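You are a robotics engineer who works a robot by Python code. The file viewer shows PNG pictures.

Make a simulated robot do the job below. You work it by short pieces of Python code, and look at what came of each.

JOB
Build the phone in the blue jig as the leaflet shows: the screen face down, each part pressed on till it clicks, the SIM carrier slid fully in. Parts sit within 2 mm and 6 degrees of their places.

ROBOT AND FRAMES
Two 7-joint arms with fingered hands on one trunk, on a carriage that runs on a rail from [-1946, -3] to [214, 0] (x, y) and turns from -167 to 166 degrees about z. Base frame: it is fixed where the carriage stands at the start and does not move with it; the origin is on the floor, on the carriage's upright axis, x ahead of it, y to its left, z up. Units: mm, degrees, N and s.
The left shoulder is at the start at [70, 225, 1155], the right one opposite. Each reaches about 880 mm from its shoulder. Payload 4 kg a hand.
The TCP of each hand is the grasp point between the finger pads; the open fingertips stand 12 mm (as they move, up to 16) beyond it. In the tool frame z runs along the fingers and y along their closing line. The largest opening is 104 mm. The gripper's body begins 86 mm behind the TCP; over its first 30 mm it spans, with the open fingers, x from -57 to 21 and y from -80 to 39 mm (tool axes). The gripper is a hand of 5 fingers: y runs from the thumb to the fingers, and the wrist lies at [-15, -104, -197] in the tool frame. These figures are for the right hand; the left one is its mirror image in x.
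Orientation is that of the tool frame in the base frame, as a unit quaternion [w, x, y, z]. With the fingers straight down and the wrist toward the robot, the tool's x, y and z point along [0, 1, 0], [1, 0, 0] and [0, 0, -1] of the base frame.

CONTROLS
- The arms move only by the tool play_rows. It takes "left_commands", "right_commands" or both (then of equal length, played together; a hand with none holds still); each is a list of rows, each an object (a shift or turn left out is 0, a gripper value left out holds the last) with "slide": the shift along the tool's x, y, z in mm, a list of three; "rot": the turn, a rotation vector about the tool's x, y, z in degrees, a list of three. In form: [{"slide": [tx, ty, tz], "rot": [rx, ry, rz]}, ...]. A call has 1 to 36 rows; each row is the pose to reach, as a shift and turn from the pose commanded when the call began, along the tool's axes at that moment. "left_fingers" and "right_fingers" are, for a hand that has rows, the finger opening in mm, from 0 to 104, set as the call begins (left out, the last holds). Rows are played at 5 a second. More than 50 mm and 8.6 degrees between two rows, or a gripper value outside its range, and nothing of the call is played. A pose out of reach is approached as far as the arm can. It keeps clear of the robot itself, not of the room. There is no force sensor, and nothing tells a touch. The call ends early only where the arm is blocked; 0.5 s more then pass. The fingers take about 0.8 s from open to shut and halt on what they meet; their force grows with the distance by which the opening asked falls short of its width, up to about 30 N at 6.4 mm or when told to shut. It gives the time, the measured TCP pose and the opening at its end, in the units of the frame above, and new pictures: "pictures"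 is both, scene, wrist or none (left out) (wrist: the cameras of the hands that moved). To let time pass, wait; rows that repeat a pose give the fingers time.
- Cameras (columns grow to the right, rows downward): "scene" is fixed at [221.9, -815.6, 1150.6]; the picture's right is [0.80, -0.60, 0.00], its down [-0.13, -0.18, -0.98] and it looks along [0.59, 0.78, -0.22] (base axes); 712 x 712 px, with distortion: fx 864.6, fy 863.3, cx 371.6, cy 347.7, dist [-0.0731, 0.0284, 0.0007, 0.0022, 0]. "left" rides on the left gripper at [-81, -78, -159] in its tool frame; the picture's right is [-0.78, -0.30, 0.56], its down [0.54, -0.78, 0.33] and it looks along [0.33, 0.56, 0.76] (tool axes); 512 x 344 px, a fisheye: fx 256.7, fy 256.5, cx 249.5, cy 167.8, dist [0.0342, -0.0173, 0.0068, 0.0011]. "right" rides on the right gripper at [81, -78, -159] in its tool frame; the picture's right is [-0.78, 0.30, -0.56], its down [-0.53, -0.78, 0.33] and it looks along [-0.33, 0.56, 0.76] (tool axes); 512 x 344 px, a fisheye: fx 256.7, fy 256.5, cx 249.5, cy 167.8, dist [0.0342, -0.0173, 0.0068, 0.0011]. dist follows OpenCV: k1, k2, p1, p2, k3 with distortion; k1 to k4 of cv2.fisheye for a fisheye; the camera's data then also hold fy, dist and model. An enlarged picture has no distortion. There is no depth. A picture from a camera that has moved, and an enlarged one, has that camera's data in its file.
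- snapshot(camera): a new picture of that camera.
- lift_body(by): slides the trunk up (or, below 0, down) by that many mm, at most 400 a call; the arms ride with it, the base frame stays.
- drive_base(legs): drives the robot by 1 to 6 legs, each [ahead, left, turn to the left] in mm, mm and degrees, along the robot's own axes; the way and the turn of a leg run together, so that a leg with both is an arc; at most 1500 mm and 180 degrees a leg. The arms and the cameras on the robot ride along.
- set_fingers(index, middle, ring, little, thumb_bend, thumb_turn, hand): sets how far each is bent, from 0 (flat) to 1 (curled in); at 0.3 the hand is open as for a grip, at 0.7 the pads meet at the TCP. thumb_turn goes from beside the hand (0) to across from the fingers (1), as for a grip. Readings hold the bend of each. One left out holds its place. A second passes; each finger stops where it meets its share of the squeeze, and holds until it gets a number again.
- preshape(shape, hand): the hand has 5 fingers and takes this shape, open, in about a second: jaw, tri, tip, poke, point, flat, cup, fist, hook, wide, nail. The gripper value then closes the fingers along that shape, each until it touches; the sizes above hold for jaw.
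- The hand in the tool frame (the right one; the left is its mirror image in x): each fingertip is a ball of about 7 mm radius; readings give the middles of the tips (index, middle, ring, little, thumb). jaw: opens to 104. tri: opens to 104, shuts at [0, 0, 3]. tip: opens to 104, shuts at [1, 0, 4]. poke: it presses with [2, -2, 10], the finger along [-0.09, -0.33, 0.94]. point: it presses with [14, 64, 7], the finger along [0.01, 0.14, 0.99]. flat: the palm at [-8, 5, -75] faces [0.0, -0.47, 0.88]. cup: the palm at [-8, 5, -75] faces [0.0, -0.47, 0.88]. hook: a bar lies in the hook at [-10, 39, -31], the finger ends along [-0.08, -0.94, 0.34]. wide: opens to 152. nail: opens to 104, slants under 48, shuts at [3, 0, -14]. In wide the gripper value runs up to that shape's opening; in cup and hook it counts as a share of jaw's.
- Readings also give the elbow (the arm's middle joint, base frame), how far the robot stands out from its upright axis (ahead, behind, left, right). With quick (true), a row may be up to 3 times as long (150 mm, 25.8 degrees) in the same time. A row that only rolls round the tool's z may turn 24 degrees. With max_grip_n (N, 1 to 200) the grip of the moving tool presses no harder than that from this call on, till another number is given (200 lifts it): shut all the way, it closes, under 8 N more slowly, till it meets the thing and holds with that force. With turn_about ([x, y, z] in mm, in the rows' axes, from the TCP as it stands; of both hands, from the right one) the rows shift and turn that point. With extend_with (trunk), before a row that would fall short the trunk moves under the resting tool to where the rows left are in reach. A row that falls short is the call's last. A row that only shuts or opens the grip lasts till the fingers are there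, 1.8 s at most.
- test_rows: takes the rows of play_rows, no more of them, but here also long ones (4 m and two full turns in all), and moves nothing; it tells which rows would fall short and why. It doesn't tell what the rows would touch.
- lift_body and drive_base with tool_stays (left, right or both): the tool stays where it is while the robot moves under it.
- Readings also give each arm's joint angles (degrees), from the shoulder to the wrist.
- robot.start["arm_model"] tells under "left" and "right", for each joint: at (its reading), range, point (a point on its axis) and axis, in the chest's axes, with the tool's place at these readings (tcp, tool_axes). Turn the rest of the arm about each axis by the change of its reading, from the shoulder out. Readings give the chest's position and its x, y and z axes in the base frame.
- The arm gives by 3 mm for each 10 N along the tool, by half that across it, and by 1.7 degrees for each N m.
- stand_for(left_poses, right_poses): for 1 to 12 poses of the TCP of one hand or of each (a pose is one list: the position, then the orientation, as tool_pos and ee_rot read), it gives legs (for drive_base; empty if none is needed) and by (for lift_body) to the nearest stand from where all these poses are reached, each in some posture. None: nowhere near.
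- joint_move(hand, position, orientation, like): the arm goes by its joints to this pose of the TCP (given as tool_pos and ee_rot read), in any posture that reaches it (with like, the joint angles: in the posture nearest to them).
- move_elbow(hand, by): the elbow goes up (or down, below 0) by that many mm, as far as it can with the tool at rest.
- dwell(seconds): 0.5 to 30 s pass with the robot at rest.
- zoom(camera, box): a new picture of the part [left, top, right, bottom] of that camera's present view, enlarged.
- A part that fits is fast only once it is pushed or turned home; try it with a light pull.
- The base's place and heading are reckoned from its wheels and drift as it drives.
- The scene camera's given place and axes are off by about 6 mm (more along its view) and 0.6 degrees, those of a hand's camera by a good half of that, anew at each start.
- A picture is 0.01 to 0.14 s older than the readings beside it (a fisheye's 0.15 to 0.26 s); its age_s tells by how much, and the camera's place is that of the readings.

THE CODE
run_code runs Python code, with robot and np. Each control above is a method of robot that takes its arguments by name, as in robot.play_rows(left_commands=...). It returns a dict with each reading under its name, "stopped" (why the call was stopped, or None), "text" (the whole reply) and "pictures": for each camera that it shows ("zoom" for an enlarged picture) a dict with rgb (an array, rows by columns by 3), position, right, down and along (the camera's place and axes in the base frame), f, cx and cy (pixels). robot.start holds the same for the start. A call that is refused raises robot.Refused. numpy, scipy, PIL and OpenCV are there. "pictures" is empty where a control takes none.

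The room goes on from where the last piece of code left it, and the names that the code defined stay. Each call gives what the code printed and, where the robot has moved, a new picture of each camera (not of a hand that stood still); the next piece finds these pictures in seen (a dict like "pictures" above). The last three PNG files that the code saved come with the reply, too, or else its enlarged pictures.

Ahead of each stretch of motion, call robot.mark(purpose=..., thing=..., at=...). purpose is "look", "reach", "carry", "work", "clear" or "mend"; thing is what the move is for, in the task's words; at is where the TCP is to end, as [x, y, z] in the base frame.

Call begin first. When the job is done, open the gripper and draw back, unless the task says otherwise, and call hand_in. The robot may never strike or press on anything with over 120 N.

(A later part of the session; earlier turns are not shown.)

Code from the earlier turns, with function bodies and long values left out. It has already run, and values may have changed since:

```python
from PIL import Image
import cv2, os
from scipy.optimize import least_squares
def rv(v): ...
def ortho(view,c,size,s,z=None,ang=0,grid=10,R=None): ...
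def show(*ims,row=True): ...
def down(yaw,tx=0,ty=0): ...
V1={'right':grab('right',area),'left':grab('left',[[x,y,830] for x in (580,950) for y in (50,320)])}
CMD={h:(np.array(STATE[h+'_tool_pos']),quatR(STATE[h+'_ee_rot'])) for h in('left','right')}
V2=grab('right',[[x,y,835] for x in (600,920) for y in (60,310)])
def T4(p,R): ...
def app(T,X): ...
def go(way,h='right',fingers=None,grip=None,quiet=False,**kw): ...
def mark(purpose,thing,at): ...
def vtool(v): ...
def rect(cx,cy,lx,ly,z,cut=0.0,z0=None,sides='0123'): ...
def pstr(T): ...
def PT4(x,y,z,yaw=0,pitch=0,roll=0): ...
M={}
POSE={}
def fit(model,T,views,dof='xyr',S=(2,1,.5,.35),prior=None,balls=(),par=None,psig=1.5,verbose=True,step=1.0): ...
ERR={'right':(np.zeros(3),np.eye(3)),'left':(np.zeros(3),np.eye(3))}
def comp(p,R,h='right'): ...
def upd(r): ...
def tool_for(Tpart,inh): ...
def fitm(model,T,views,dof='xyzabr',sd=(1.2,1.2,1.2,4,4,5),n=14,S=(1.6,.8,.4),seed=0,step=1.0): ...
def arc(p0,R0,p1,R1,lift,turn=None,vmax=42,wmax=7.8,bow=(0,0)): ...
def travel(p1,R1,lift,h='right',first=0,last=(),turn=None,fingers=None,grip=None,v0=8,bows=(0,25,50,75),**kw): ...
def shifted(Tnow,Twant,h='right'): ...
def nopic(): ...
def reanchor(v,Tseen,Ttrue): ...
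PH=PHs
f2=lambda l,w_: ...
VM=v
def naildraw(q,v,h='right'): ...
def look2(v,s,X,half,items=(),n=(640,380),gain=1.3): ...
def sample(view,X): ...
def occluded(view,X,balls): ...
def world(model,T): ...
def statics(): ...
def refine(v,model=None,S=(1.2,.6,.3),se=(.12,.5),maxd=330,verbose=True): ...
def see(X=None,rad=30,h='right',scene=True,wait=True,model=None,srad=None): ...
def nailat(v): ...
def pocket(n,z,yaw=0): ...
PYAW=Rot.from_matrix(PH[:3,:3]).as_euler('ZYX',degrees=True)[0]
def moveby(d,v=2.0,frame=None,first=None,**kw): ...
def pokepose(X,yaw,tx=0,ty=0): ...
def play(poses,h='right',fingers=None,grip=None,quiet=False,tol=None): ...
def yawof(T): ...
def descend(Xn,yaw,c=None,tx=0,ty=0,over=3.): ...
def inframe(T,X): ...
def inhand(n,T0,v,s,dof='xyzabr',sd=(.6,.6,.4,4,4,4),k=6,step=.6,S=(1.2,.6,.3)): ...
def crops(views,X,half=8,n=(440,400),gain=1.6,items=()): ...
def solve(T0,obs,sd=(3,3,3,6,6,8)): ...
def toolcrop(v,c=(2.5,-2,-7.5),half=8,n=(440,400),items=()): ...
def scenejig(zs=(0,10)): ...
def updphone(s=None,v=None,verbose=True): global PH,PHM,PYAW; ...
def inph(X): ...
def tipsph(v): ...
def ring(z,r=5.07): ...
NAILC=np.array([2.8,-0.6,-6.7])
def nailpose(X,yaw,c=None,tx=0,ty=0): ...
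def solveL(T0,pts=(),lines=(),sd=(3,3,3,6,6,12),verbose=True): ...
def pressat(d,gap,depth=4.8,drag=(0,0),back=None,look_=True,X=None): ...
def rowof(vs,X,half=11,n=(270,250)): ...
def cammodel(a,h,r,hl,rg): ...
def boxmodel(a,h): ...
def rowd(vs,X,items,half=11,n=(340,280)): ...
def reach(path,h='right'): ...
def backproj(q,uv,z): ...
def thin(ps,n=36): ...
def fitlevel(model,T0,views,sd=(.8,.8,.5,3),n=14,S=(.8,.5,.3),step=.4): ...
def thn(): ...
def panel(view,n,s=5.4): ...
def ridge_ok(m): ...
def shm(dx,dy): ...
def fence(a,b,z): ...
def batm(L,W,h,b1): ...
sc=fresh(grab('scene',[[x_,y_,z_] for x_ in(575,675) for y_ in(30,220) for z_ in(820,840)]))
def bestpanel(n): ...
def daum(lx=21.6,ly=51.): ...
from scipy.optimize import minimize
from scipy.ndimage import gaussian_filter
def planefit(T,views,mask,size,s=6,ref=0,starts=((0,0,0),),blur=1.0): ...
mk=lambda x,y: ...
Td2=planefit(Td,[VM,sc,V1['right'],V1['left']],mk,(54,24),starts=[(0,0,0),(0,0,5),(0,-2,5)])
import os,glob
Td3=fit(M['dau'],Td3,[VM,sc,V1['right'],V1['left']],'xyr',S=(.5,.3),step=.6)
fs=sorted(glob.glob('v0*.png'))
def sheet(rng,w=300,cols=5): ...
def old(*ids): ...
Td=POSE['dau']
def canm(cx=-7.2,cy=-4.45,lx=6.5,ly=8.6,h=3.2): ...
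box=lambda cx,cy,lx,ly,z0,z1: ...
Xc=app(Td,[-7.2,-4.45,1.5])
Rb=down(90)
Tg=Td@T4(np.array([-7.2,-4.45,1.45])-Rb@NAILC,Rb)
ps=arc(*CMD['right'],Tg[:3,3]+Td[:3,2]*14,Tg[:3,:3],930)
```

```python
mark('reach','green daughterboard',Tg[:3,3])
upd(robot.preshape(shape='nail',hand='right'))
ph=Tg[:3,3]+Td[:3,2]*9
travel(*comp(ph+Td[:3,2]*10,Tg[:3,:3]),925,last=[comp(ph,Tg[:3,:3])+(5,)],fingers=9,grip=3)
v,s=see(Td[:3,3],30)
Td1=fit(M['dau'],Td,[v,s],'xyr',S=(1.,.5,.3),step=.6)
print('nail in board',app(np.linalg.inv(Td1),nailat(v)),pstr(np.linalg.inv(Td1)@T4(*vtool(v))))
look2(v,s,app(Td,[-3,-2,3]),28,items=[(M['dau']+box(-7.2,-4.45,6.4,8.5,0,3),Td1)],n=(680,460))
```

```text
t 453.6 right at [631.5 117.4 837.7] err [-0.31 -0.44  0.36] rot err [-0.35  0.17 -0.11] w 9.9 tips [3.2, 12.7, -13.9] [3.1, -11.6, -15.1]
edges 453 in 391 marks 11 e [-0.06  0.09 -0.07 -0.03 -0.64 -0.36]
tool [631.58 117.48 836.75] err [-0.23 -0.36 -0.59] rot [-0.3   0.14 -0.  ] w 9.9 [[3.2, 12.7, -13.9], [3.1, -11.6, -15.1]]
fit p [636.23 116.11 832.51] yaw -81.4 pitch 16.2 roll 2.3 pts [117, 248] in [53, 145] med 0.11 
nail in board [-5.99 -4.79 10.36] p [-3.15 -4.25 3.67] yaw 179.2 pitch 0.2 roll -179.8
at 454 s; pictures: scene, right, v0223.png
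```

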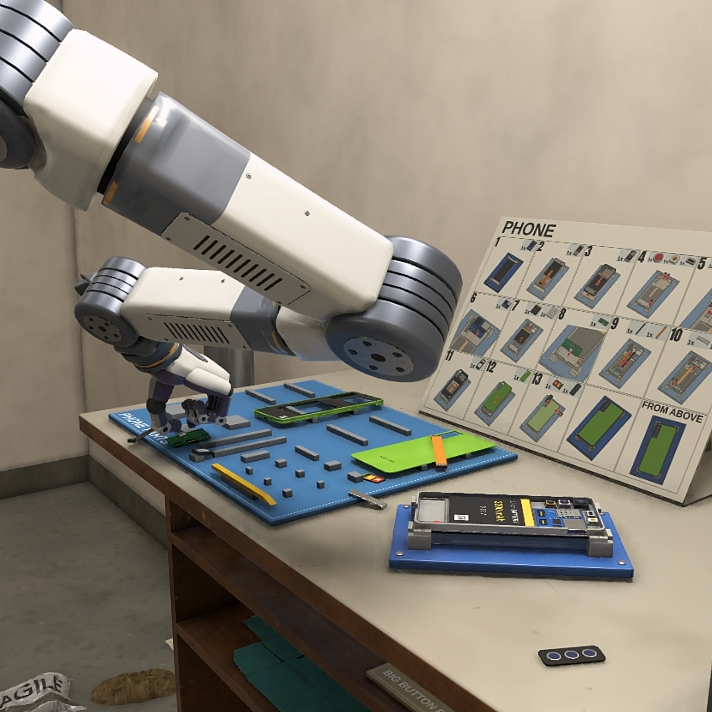

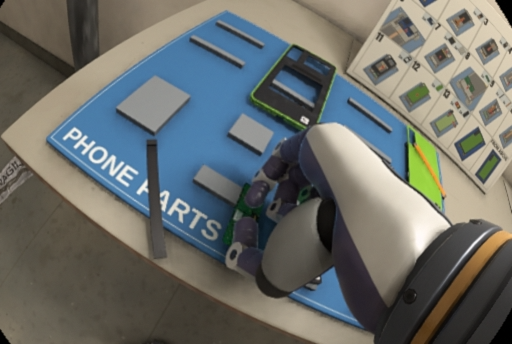

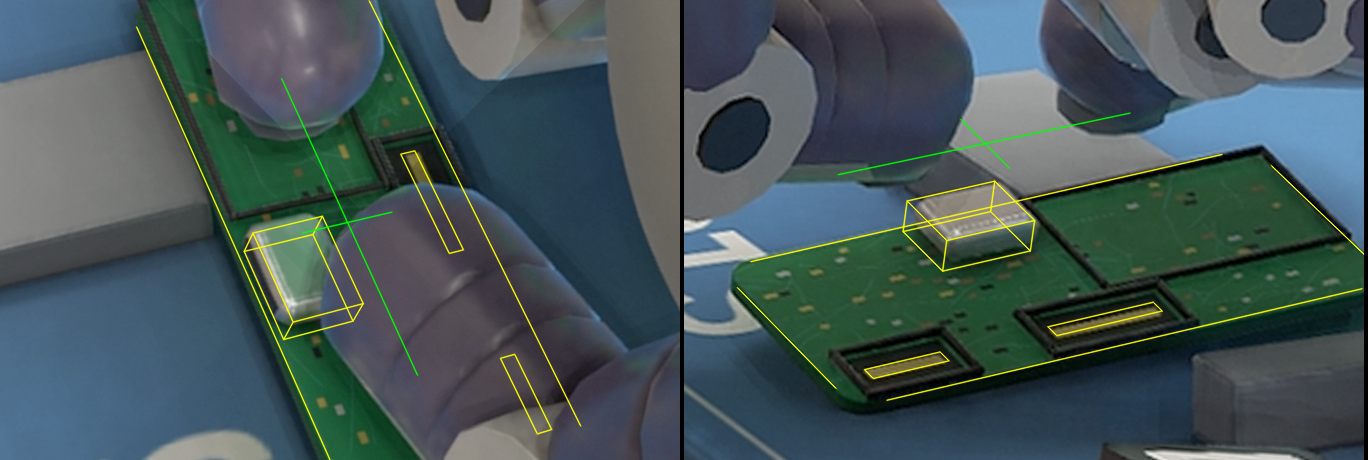

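```python
Tg=Td@T4(np.array([-6.8,-4.45,1.35])-Rb@NAILC,Rb)
nz=Td[:3,2]
go([comp(Tg[:3,3]+nz*3,Tg[:3,:3])+(4,),comp(Tg[:3,3],Tg[:3,:3])+(1.6,)],quiet=True)
v,s=see(Td[:3,3],28)
Td1=fit(M['dau'],Td,[v,s],'xyr',S=(.6,.4,.3),step=.6)
print('nail in board',app(np.linalg.inv(Td),nailat(v)))
look2(v,s,app(Td,[-5,-4,2]),18,items=[(M['dau']+box(-7.2,-4.45,6.4,8.5,0,3),Td)],n=(680,460))
```

```text
edges 549 in 451 marks 11 e [-0.01  0.09  0.01 -0.92 -0.72 -0.07]
tool [632.44 121.54 828.21] err [ 0.17  0.18 -0.76] rot [-0.15  0.03  0.05] w 9.9 [[3.2, 12.7, -13.9], [3.1, -11.6, -15.1]]
fit p [636.28 115.89 832.45] yaw -82.0 pitch 16.2 roll 2.1 pts [110, 187] in [74, 116] med 0.08 
nail in board [-7.2  -4.    1.04]
at 456 s; pictures: scene, right, v0224.png
```

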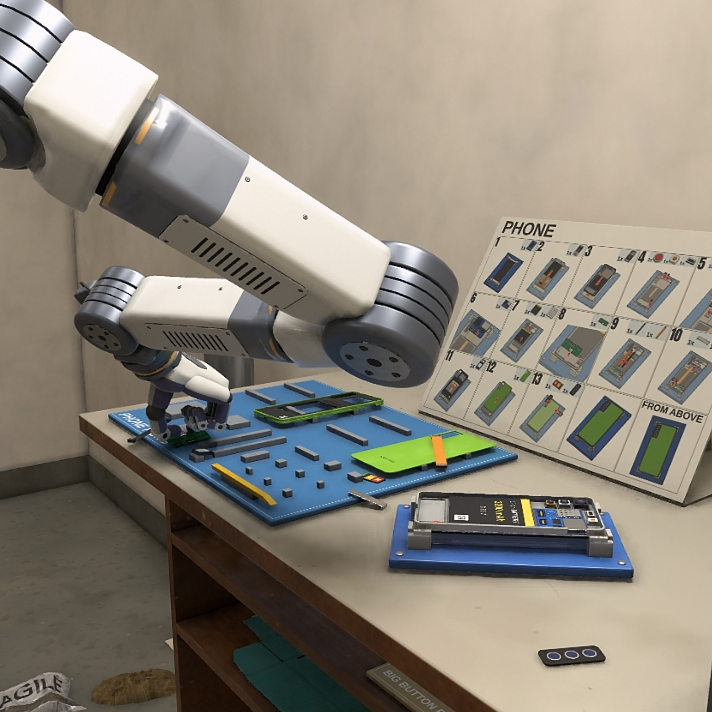

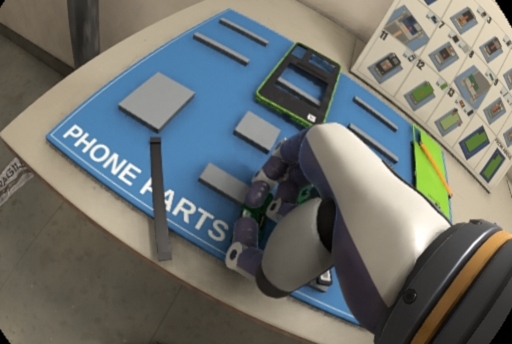

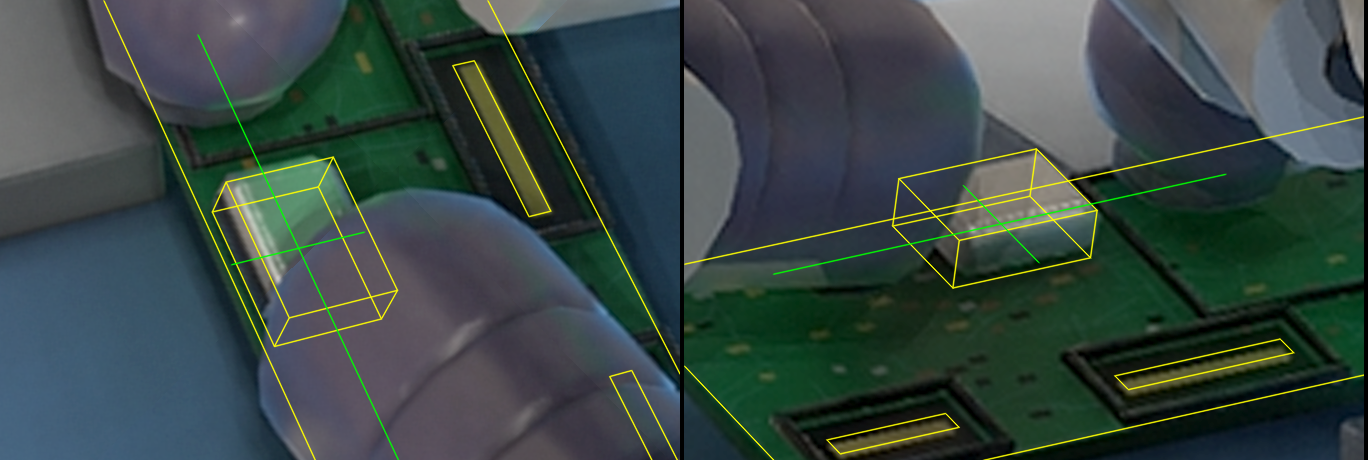

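```python
play([CMD['right']]*3,fingers=0,grip=4)
mark('carry','green daughterboard',app(PH,[-74,0,0]))
p,R=CMD['right'];go([(p+nz*3,R,1.5),(p+nz*6+[0,0,8],R,5)],quiet=True)
v,s=see(Td[:3,3]+[0,0,13],30)
INH=np.linalg.inv(Tg)@Td
Tn=T4(*vtool(v))@INH
look2(v,s,Tn[:3,3],32,items=[(M['dau']+box(-7.2,-4.45,6.4,8.5,0,3),Tn)],n=(680,460))
```

```text
t 457.0 right at [633.1 122.6 829. ] err [0.83 1.24 0.03] rot err [-0.1  -0.11  0.03] w 3.9 tips [4.1, 7.5, -13.1] [2.1, -11.4, -14.6]
edges 444 in 377 marks 11 e [-0.02  0.09 -0.02  0.28 -0.58 -0.16]
tool [631.27 120.31 841.94] err [-1.01  0.64 -0.79] rot [-0.14  0.04  0.06] w 3.5 [[4.1, 7.5, -13.1], [2.1, -11.4, -14.6]]
at 459 s; pictures: scene, right, v0225.png
```

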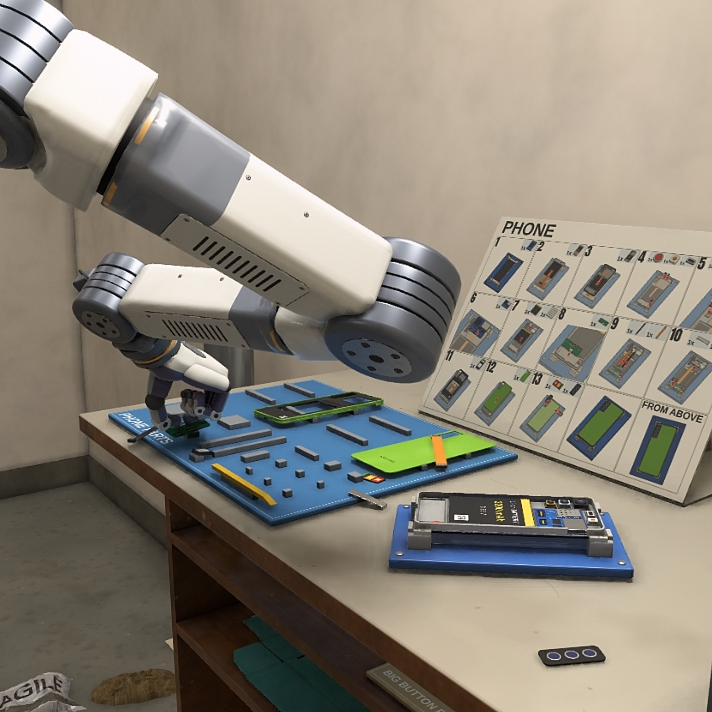

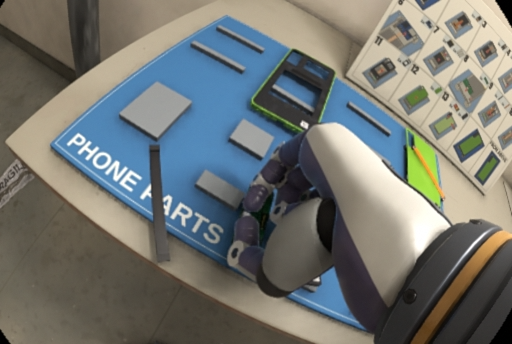

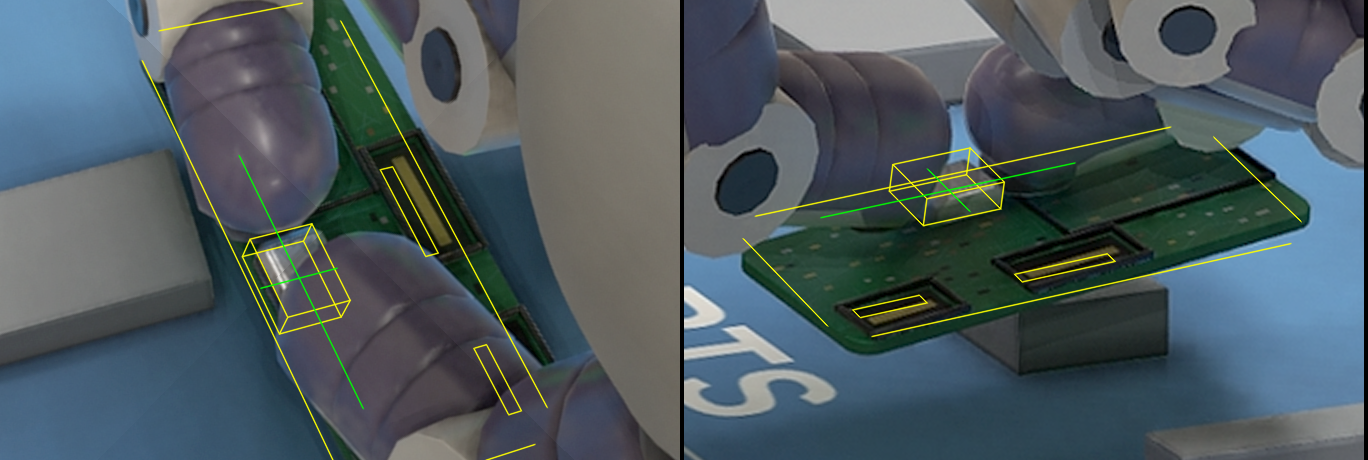

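```python
M['dau']=rect(0,0,22,52,0,cut=3.)+rect(7.5,0,1.4,10.2,.15)+rect(7.5,-19.05,1.4,7.2,.15)
def texfit(T,views,ref,Tref,maskf,size=(54,24),s=5,dof='xyzabr',blur=1.0,sd=(3,3,3,6,6,6),starts=None):
    """photometric fit against the part's look in a reference view; maskf(x,y,i) per view"""
    w,h=int(size[0]*s),int(size[1]*s);u,v_=np.meshgrid(np.arange(w),np.arange(h));L=np.stack([-(v_-h/2)/s,-(u-w/2)/s,0*u],-1)
    def im(view,T):
        a=np.log(sample(view,app(T,L.reshape(-1,3)).reshape(h,w,3)).astype(float).mean(2)+8);return gaussian_filter(a,blur)-gaussian_filter(a,blur*6)
    I0=im(ref,Tref);ms=[maskf(L[...,0],L[...,1],i) for i in range(len(views))];k=['xyzabr'.index(c) for c in dof]
    def mk(x): f=np.zeros(6);f[k]=x;return T@T4(f[:3],rv(f[3:]))
    def cost(x): return -np.mean([np.corrcoef(I0[m],im(w_,mk(x))[m])[0,1] for w_,m in zip(views,ms)])+1e-2*np.sum((x/np.array(sd)[k])**2)
    st=np.array([.4,.4,.4,1,1,1])[k];r=minimize(cost,np.zeros(len(k)),method='Nelder-Mead',options=dict(initial_simplex=np.vstack([np.zeros(len(k)),np.diag(st)]),xatol=.03,fatol=3e-4,maxfev=400))
    print('tex',r.fun,pstr(mk(r.x)));return mk(r.x)
Tn1=fitm(M['dau'],Tn@PT4(0.5,0,-1,0,0,3),[v,s],'xyzabr',sd=(.8,.8,.8,2,3,2),n=14,S=(1.,.6,.35))
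print('in hand',pstr(np.linalg.inv(Tn)@Tn1))
look2(v,s,Tn[:3,3],32,items=[(M['dau']+box(-7.2,-4.45,6.4,8.5,0,3),Tn1)],n=(680,460),gain=1.7)
show(*[(255*(ortho(w_,Tn1[:3,3],(58,28),11,R=Tn1[:3,:3],grid=5)/255.)**.6).astype(np.uint8) for w_ in(v,s)])
```

```text
scores [138, 122, 122, 121, 109]
fit p [635.99 114.02 845.84] yaw -79.1 pitch 12.5 roll 4.7 pts [55, 129] in [43, 87] med 0.07 
in hand p [1.50 0.18 0.18] yaw 3.0 pitch -3.7 roll 1.7
at 459 s; pictures: v0226.png, v0227.png
```

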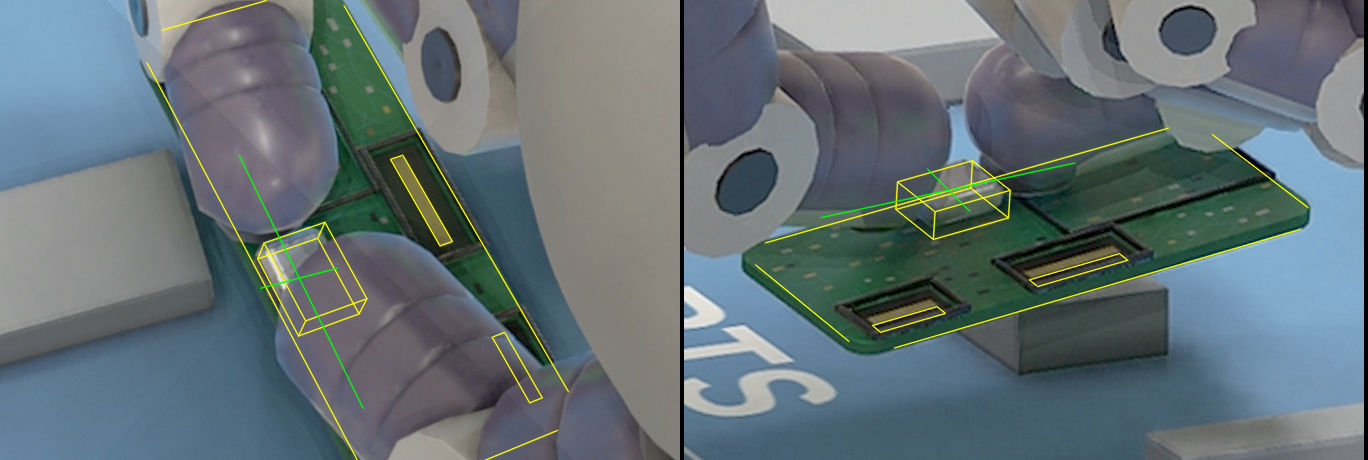

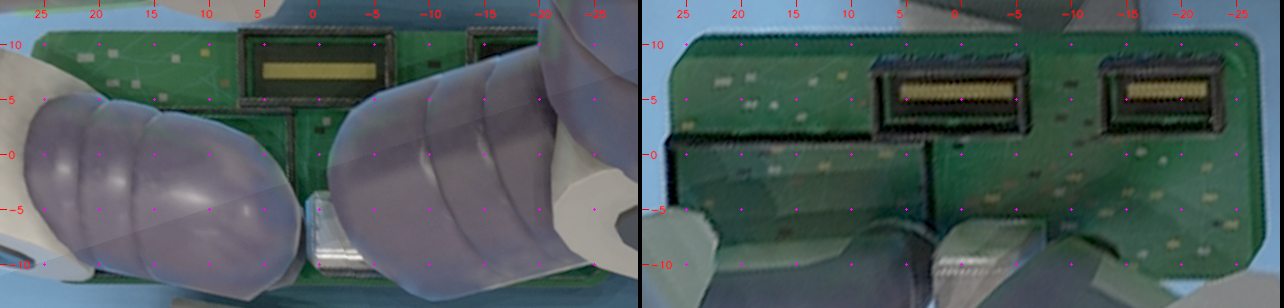

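```python
def texfit(T,items,size=(54,24),s=5,dof='xyzabr',blur=1.0,sd=(3,3,3,6,6,6)):
    """items: (view, reference view, pose in it, mask(x,y))"""
    w,h=int(size[0]*s),int(size[1]*s);u,v_=np.meshgrid(np.arange(w),np.arange(h));L=np.stack([-(v_-h/2)/s,-(u-w/2)/s,0*u],-1)
    def im(view,T):
        a=np.log(sample(view,app(T,L.reshape(-1,3)).reshape(h,w,3)).astype(float).mean(2)+8);return gaussian_filter(a,blur)-gaussian_filter(a,blur*5)
    D=[(w_,im(r_,Tr),mf(L[...,0],L[...,1])) for w_,r_,Tr,mf in items];k=['xyzabr'.index(c) for c in dof]
    def mk(x): f=np.zeros(6);f[k]=x;return T@T4(f[:3],rv(f[3:]))
    def res(x):
        out=[]
        for w_,I0,m in D:
            a=im(w_,mk(x))[m];b=I0[m];out.append(((a-a.mean())/a.std()-(b-b.mean())/b.std())/np.sqrt(len(a)))
        return np.r_[np.concatenate(out),.1*x/np.array(sd)[k]]
    st=np.array([.08,.08,.08,.25,.25,.25])[k]
    jac=lambda x:np.array([(res(x+np.eye(len(k))[i]*st[i])-res(x-np.eye(len(k))[i]*st[i]))/(2*st[i]) for i in range(len(k))]).T
    r=least_squares(res,np.zeros(len(k)),jac=jac,max_nfev=12)
    print('tex corr %.2f'%(1-r.cost/len(D)),pstr(mk(r.x)));return mk(r.x)
mh=lambda x,y:(x>5)&(x<11.5)&(y>-8)&(y<23)
ms=lambda x,y:(x>-5)&(x<10.5)&(abs(y)<24)&((x>0)|(y<-10))
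Tn2=Tn1@PT4(0,0,.9,0,-1,0)
for b in(2.5,1.2): Tn2=texfit(Tn2,[(v,VM,Td,mh),(s,sc,Td,ms)],blur=b)
print('in hand',pstr(np.linalg.inv(Tn)@Tn2))
look2(v,s,Tn[:3,3],32,items=[(M['dau']+box(-7.2,-4.45,6.4,8.5,0,3),Tn2)],n=(680,460),gain=1.7)
```

```text
tex corr 0.82 p [635.23 114.19 846.76] yaw -77.3 pitch 12.0 roll 4.3
tex corr 0.82 p [635.31 114.28 846.69] yaw -78.4 pitch 11.0 roll 4.9
in hand p [0.92 -0.43 0.92] yaw 3.8 pitch -5.1 roll 1.6
at 459 s; pictures: v0228.png
```

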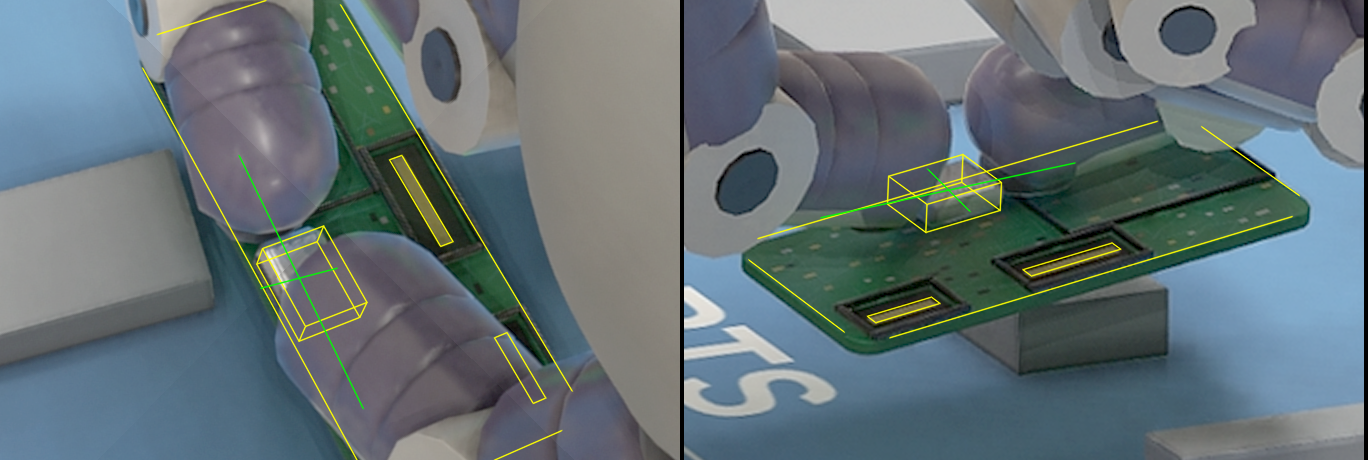

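```python
INH=np.linalg.inv(T4(*vtool(v)))@Tn2;VDAU=(v,s,Tn2)
Tw=pocket('dau',9.5);pt,Rt=tool_for(Tw,INH)
mark('carry','green daughterboard',pt-[0,0,6])
ERR['right']=(np.array([-.8,.3,-.8]),np.eye(3))
travel(*comp(pt+[0,0,10],Rt),895,last=[comp(pt,Rt)+(4,)],vmax=28)
v,s=see(Tw[:3,3],32)
updphone(s)
Tn=T4(*vtool(v))@INH;print(pstr(np.linalg.inv(PH)@Tn))
bay=[(rect(0,0,22.8,52.8,0),pocket('dau',1.2))]
look2(v,s,Tn[:3,3]-[0,0,3],34,items=[(M['dau'],Tn)]+bay,n=(680,460),gain=1.6)
```

```text
right hand would fall short: row 6 (row 6: joint 4 at its end (1 is at the shoulder); short by 10.0 mm and 1.0 degrees; another posture of the arm reaches the last pose; with extend_with the robot looks for a place from which the rows are in reach)
t 463.1 right at [ 698.7 -254.1  852.5] err [-0.36  0.91 -0.37] rot err [-0.15 -0.19 -0.18] w 3.8 tips [4.1, 8.4, -12.8] [3.2, -11.0, -14.7]
edges 364 in 233 marks 22 e [-0.06  0.1   0.02 -0.25 -0.27 -0.94]
tool [ 698.62 -254.57  851.87] err [-0.44  0.44 -1.  ] rot [-0.21 -0.04 -0.12] w 3.8 [[4.1, 8.4, -12.8], [3.2, -11.0, -14.7]]
phone moved p [-0.22 0.11 0.00] yaw 0.2 pitch 0.0 roll 0.0 | from first p [-0.28 0.61 0.00] yaw 0.2 pitch 0.0 roll 0.0
p [-66.54 4.86 9.31] yaw -0.3 pitch -0.2 roll -0.1
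at 464 s; pictures: scene, right, v0229.png
```

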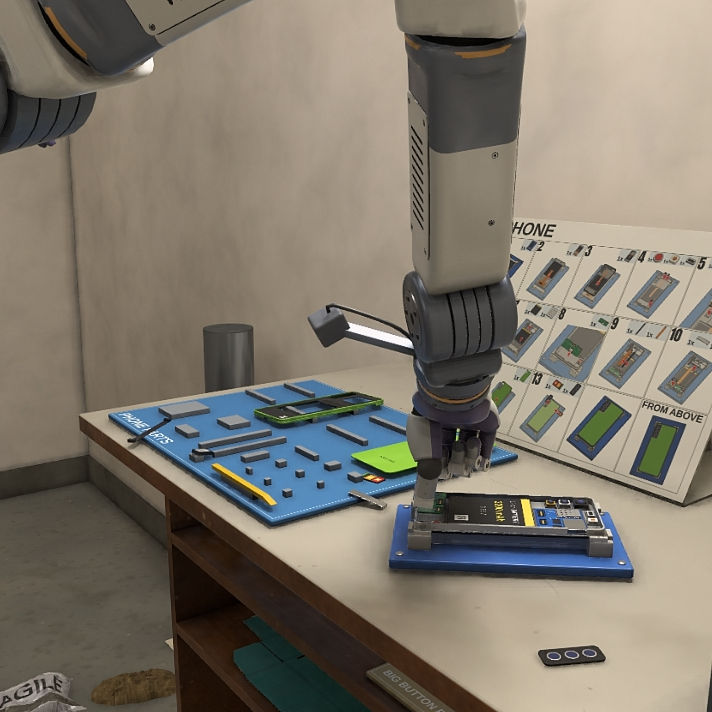

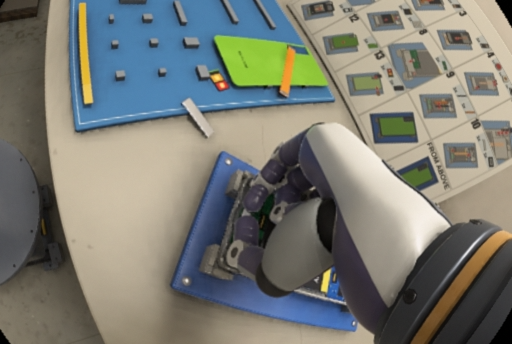

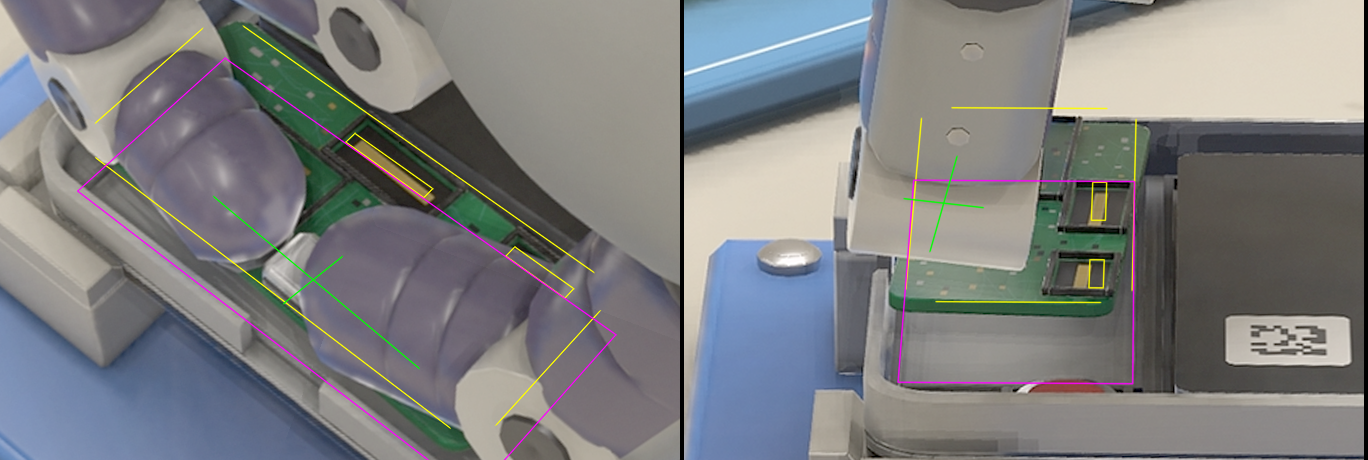

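```python
Tn1=Tn@PT4(-.3,0,-.6,-3.5,0,-1)
mh=lambda x,y:(x>5)&(x<11.5)&(y>-12)&(y<24)
ms=lambda x,y:((x>5)&(x<10.5)&(y>9)&(y<24))|((y<-13)&(y>-25)&(x>-10)&(x<3.5))|((y<-7.5)&(y>-12)&(x>3)&(x<10.5))
for b in(2.5,1.2): Tn1=texfit(Tn1,[(v,VM,Td,mh),(s,VM,Td,ms)],blur=b)
Tn2=fit(M['dau'],Tn1,[v,s],'xyzabr',S=(.4,.3),step=.5,prior=[.5,.5,.5,1.5,1.5,1.5])
for T in(Tn1,Tn2): print(pstr(np.linalg.inv(PH)@T))
look2(v,s,Tn[:3,3]-[0,0,1],26,items=[(M['dau'],Tn2)]+bay,n=(680,460),gain=1.6)
show(*[(255*(ortho(w_,Tn2[:3,3],(58,28),11,R=Tn2[:3,:3],grid=5)/255.)**.7).astype(np.uint8) for w_ in(v,s)])
```

```text
tex corr 0.59 p [704.99 -255.79 857.16] yaw -47.3 pitch 0.5 roll -2.2
tex corr 0.57 p [704.77 -255.96 857.25] yaw -45.5 pitch 0.6 roll -2.3
fit p [704.85 -255.98 857.38] yaw -45.8 pitch 1.5 roll -2.7 pts [112, 216] in [93, 172] med 0.06 
p [-66.70 4.69 8.98] yaw -3.8 pitch 0.6 roll -2.3
p [-66.63 4.73 9.12] yaw -4.0 pitch 1.5 roll -2.7
at 464 s; pictures: v0230.png, v0231.png
```

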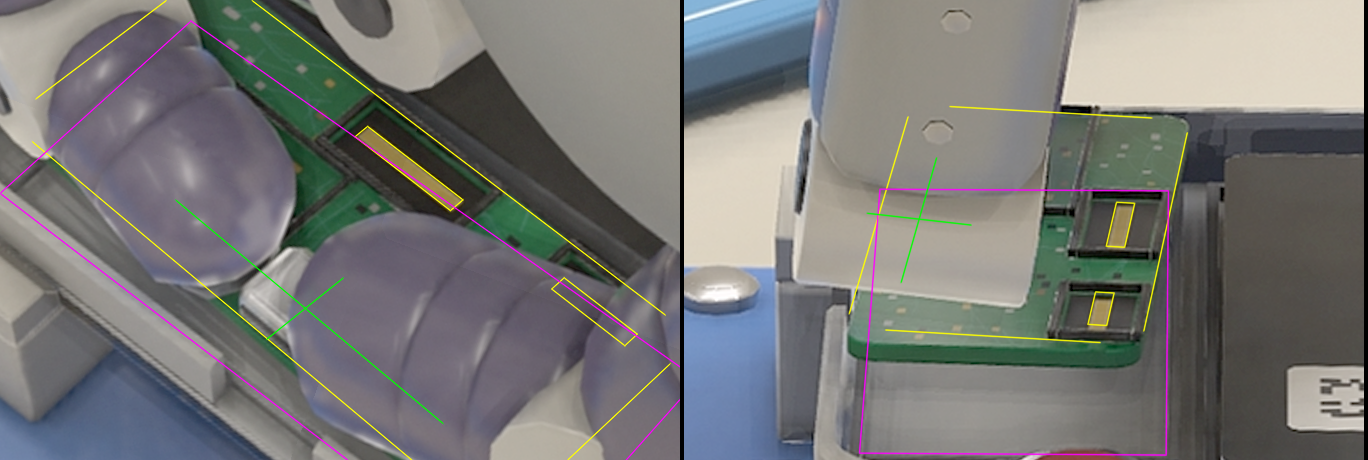

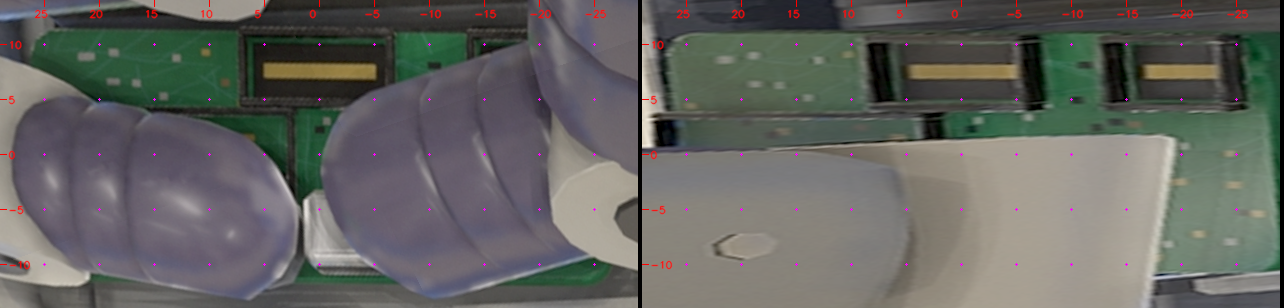

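```python
Tw=pocket('dau',3.7)
p1,R1=shifted(Tn2@PT4(0,0,0,0,-.5,0),pocket('dau',6.5));p2,R2=shifted(Tn2@PT4(0,0,0,0,-.5,0),Tw)
INH=np.linalg.inv(T4(*vtool(v)))@Tn2
go([(p1,R1,1.6),(p2,R2,1.4)],quiet=True)
v,s=see(Tw[:3,3],32)
Tn=T4(*vtool(v))@INH
Tn2=fit(M['dau'],Tn,[v,s],'xyzabr',S=(.7,.4,.3),step=.5,prior=[.5,.5,.5,1.5,1.5,1.5])
for T in(Tn,Tn2): print(pstr(np.linalg.inv(PH)@T))
look2(v,s,Tn[:3,3]-[0,0,0],28,items=[(M['dau'],Tn2)]+bay,n=(680,460),gain=1.6)
```

```text
edges 342 in 206 marks 28 e [ 0.07 -0.05 -0.05  0.03  0.07 -1.18]
tool [ 698.37 -255.98  846.41] err [-0.42 -0.65 -0.8 ] rot [-0.14 -0.1  -0.16] w 3.8 [[4.1, 8.4, -12.8], [3.2, -11.0, -14.7]]
fit p [704.92 -256.87 851.54] yaw -41.8 pitch -0.7 roll 0.4 pts [117, 215] in [74, 205] med 0.04 
p [-66.21 3.61 3.91] yaw -0.0 pitch 0.5 roll 0.1
p [-65.99 4.11 3.28] yaw -0.0 pitch -0.7 roll 0.4
at 465 s; pictures: scene, right, v0232.png
```

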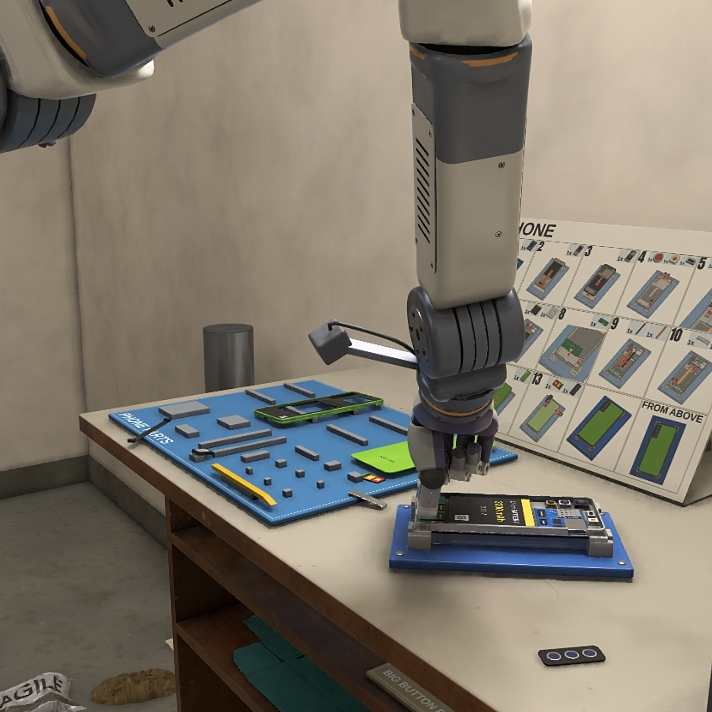

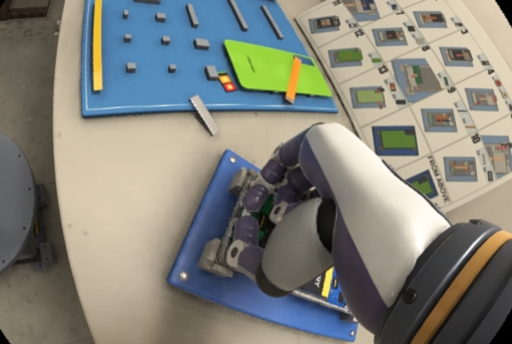

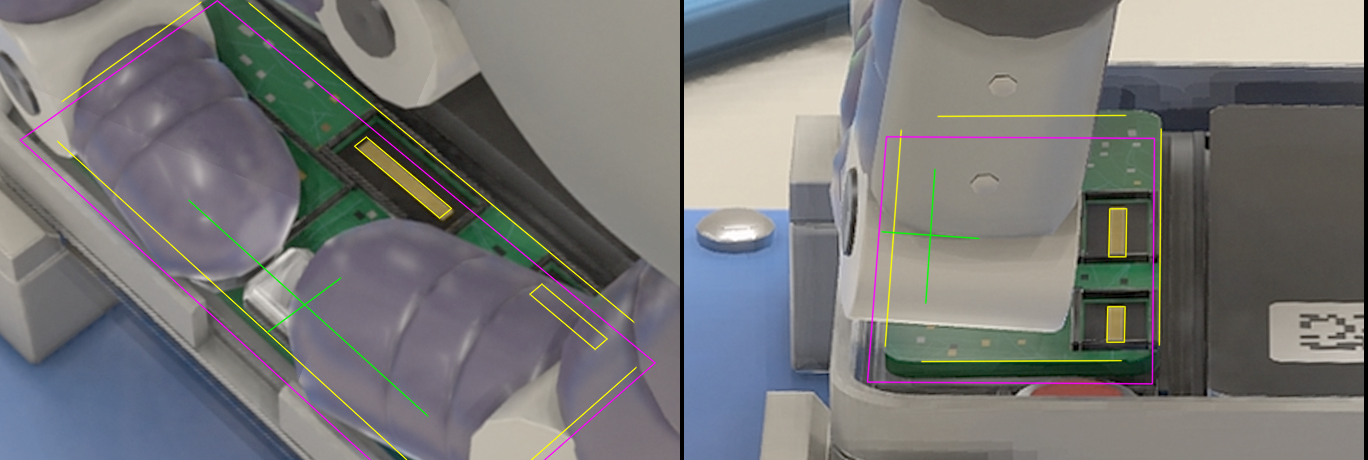

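```python
INH=np.linalg.inv(T4(*vtool(v)))@Tn2
moveby([-1.0,.35,-.2],1.2)
v,s=see(Tw[:3,3],32)
updphone(s)
Tn=T4(*vtool(v))@INH
Tn2=fit(M['dau'],Tn,[v,s],'xyzabr',S=(.7,.4,.3),step=.5,prior=[.5,.5,.5,1.5,1.5,1.5])
for T in(Tn,Tn2): print(pstr(np.linalg.inv(PH)@T))
bay=[(rect(0,0,22.8,52.8,0),pocket('dau',1.2))]
look2(v,s,Tn[:3,3]-[0,0,0],28,items=[(M['dau'],Tn2)]+bay,n=(680,460),gain=1.6)
```

```text
edges 337 in 222 marks 23 e [-0.02 -0.05 -0.02  0.67 -0.61 -1.25]
tool [ 698.03 -255.7   845.97] err [-0.24 -1.29 -1.04] rot [-0.15 -0.06 -0.15] w 4.3 [[4.1, 8.4, -12.8], [3.2, -11.0, -14.7]]
phone moved p [-0.04 -0.18 0.00] yaw 0.0 pitch 0.0 roll 0.0 | from first p [-0.32 0.43 0.00] yaw 0.3 pitch 0.0 roll 0.0
fit p [704.10 -256.34 851.36] yaw -40.8 pitch 0.2 roll 0.7 pts [114, 214] in [87, 191] med 0.04 
p [-66.39 4.33 2.83] yaw -0.1 pitch -0.7 roll 0.4
p [-66.91 4.18 3.09] yaw 0.9 pitch 0.2 roll 0.7
at 466 s; pictures: scene, v0233.png
```

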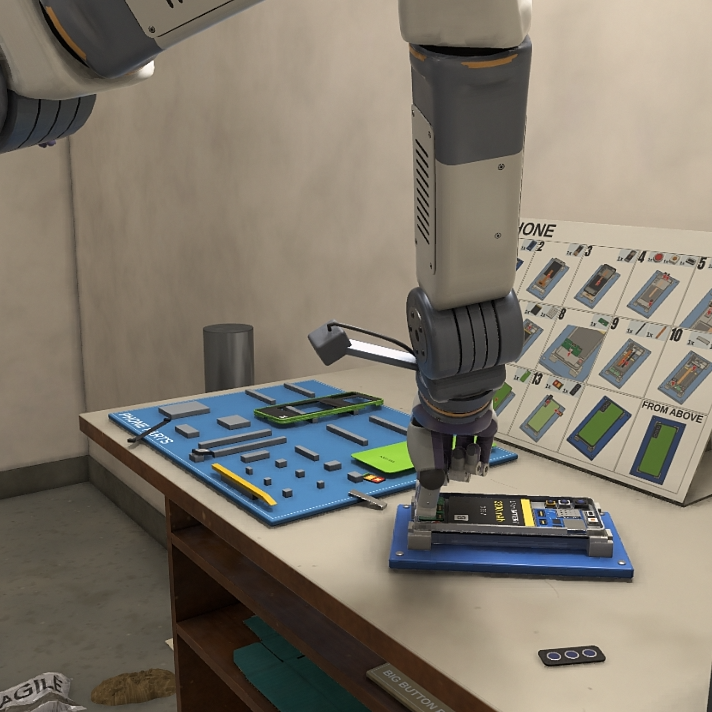

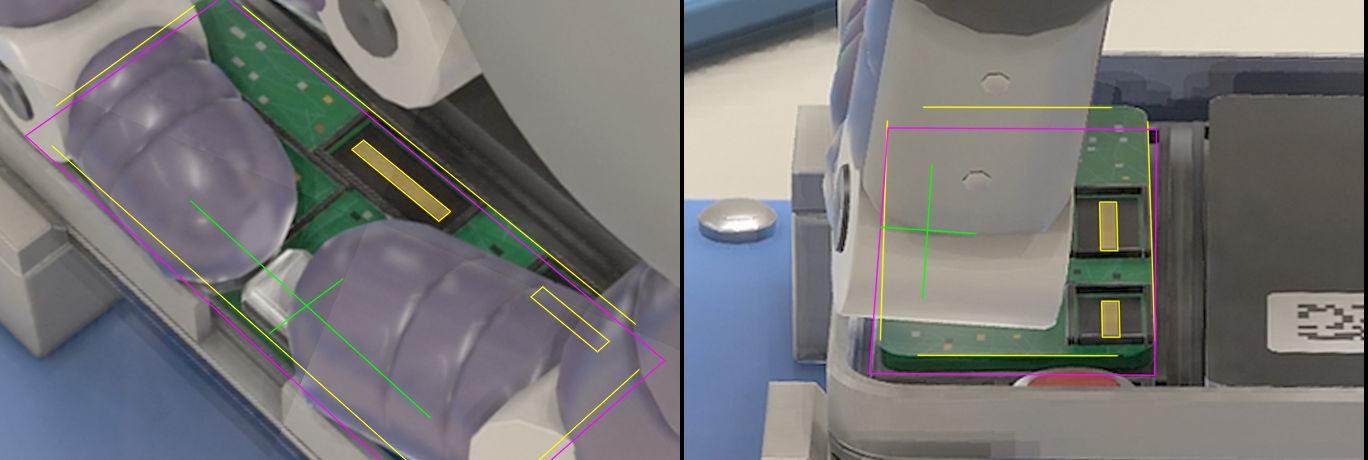

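```python
play([CMD['right']]*3,fingers=8,quiet=True)
mark('work','green daughterboard',app(PH,[-64.4,1.4,2.8]))
Xp=app(PH,[-64.6,1.6,8.5]);pp,Rp_=nailpose(Xp,PYAW+90,thn(),tx=-3,ty=0)
p,R=CMD['right'];ERR['right']=(np.array([-.4,-.3,-.9]),np.eye(3))
go([(p+[0,0,4.5],R,2.5),comp(pp,Rp_)+(4,)],quiet=True)
v,s=see(Tw[:3,3],32)
Tn2=fit(M['dau'],pocket('dau',3.0),[v,s],'xyzabr',S=(.7,.4,.3),step=.5,prior=[.5,.5,.5,1.5,1.5,1.5])
pv,Rv=vtool(v);print(pstr(np.linalg.inv(PH)@Tn2),'thumb nail',inph(pv+Rv@thn()))
look2(v,s,Tn[:3,3]-[0,0,0],28,items=[(M['dau'],Tn2)]+bay,n=(680,460),gain=1.6)
```

```text
edges 550 in 311 marks 30 e [ 0.04  0.02  0.03 -0.12 -0.8  -0.64]
tool [ 712.67 -253.26  850.32] err [-0.77 -0.18 -1.2 ] rot [0.12 0.02 0.  ] w 9.3 [[2.8, 11.7, -13.2], [2.7, -12.2, -15.9]]
fit p [704.01 -256.50 850.83] yaw -40.9 pitch 0.3 roll -0.2 pts [159, 224] in [100, 152] med 0.07 
p [-66.87 4.00 2.56] yaw 0.8 pitch 0.3 roll -0.2 thumb nail [-64.95   1.44   8.19]
at 469 s; pictures: scene, right, v0234.png
```

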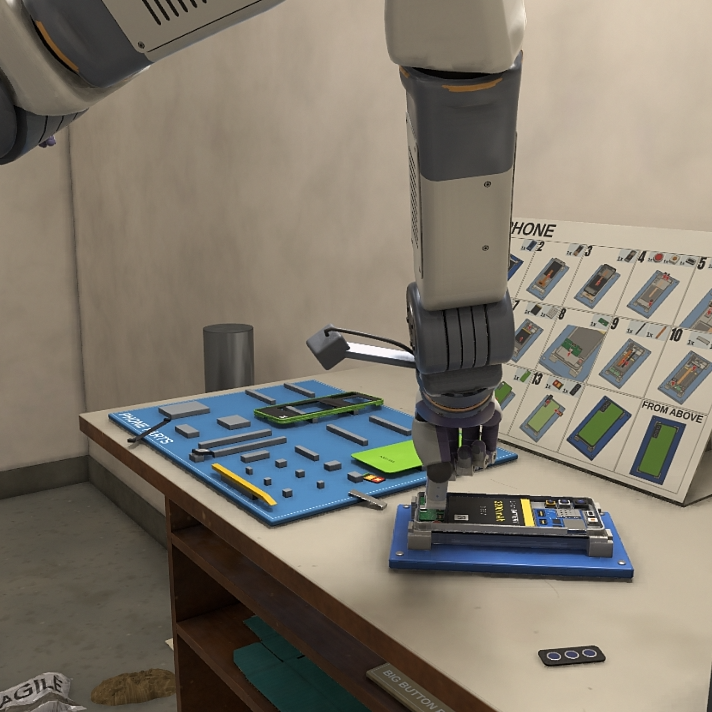

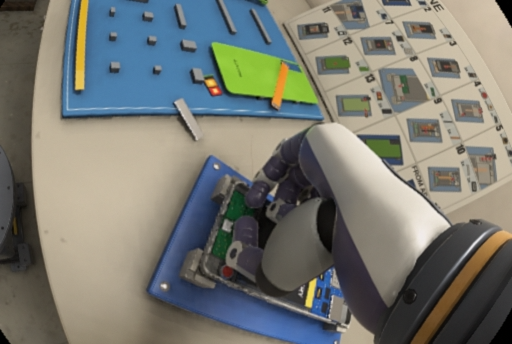

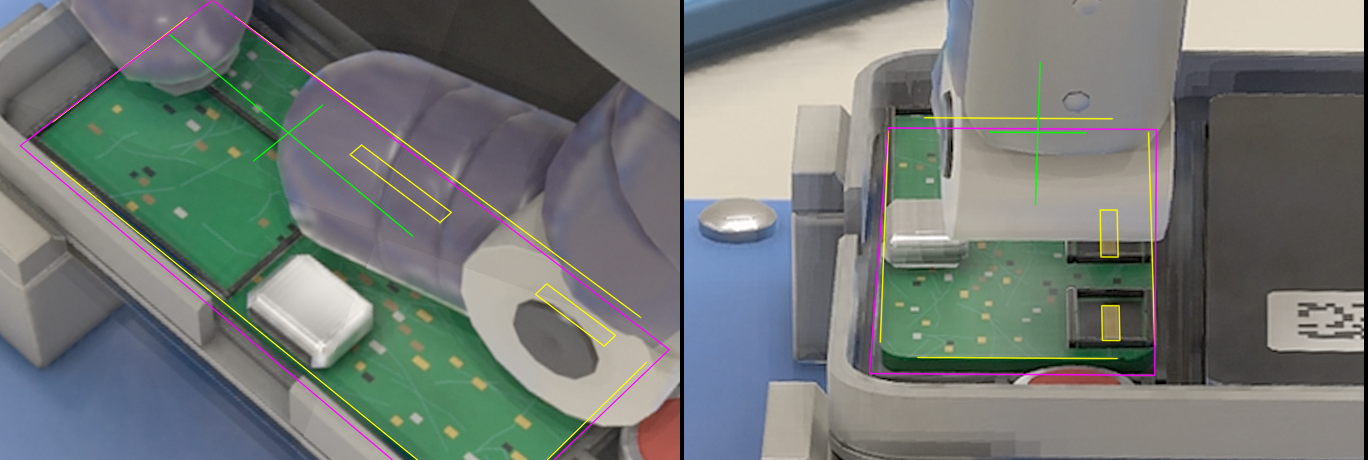

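```python
v0,s0=v,s
vp,sp=pressat([0,.6],4.5,depth=6.0,drag=(0,.5),back=6,X=Tw[:3,3])
v,s=see(Tw[:3,3],32);updphone(s)
Tn2=fit(M['dau'],pocket('dau',1.9),[v,s],'xyzabr',S=(.7,.4,.3),step=.5,prior=[.5,.5,.5,1.5,1.5,1.5])
print(pstr(np.linalg.inv(PH)@Tn2))
show(rowof([s0,sp,s],app(PH,[-67,-12,2]),17,(440,330)))
look2(v,s,Tn[:3,3]-[0,0,0],28,items=[(M['dau'],Tn2)],n=(680,460),gain=1.6)
```

```text
edges 509 in 305 marks 30 e [ 0.08 -0.03 -0.04 -0.37 -0.84 -0.91]
tool [ 712.79 -252.35  843.8 ] err [-1.39 -0.08  2.78] rot [0.07 0.02 0.01] w 9.6 [[2.8, 12.0, -14.0], [2.1, -10.5, -16.0]]
edges 518 in 331 marks 26 e [-0.06 -0.04  0.03 -0.33 -0.26 -1.21]
tool [ 713.74 -253.    851.69] err [-0.1  -0.36 -1.34] rot [ 0.1  -0.    0.02] w 10.4 [[2.8, 12.0, -14.0], [1.7, -12.1, -15.3]]
phone moved p [0.00 -0.43 0.00] yaw 0.1 pitch 0.0 roll 0.0 | from first p [-0.32 0.00 0.00] yaw 0.3 pitch 0.0 roll 0.0
fit p [703.97 -256.83 849.82] yaw -41.2 pitch -2.3 roll 0.4 pts [178, 250] in [116, 193] med 0.06 
p [-66.68 4.26 1.55] yaw 0.4 pitch -2.3 roll 0.4
at 473 s; pictures: scene, v0235.png, v0236.png
```

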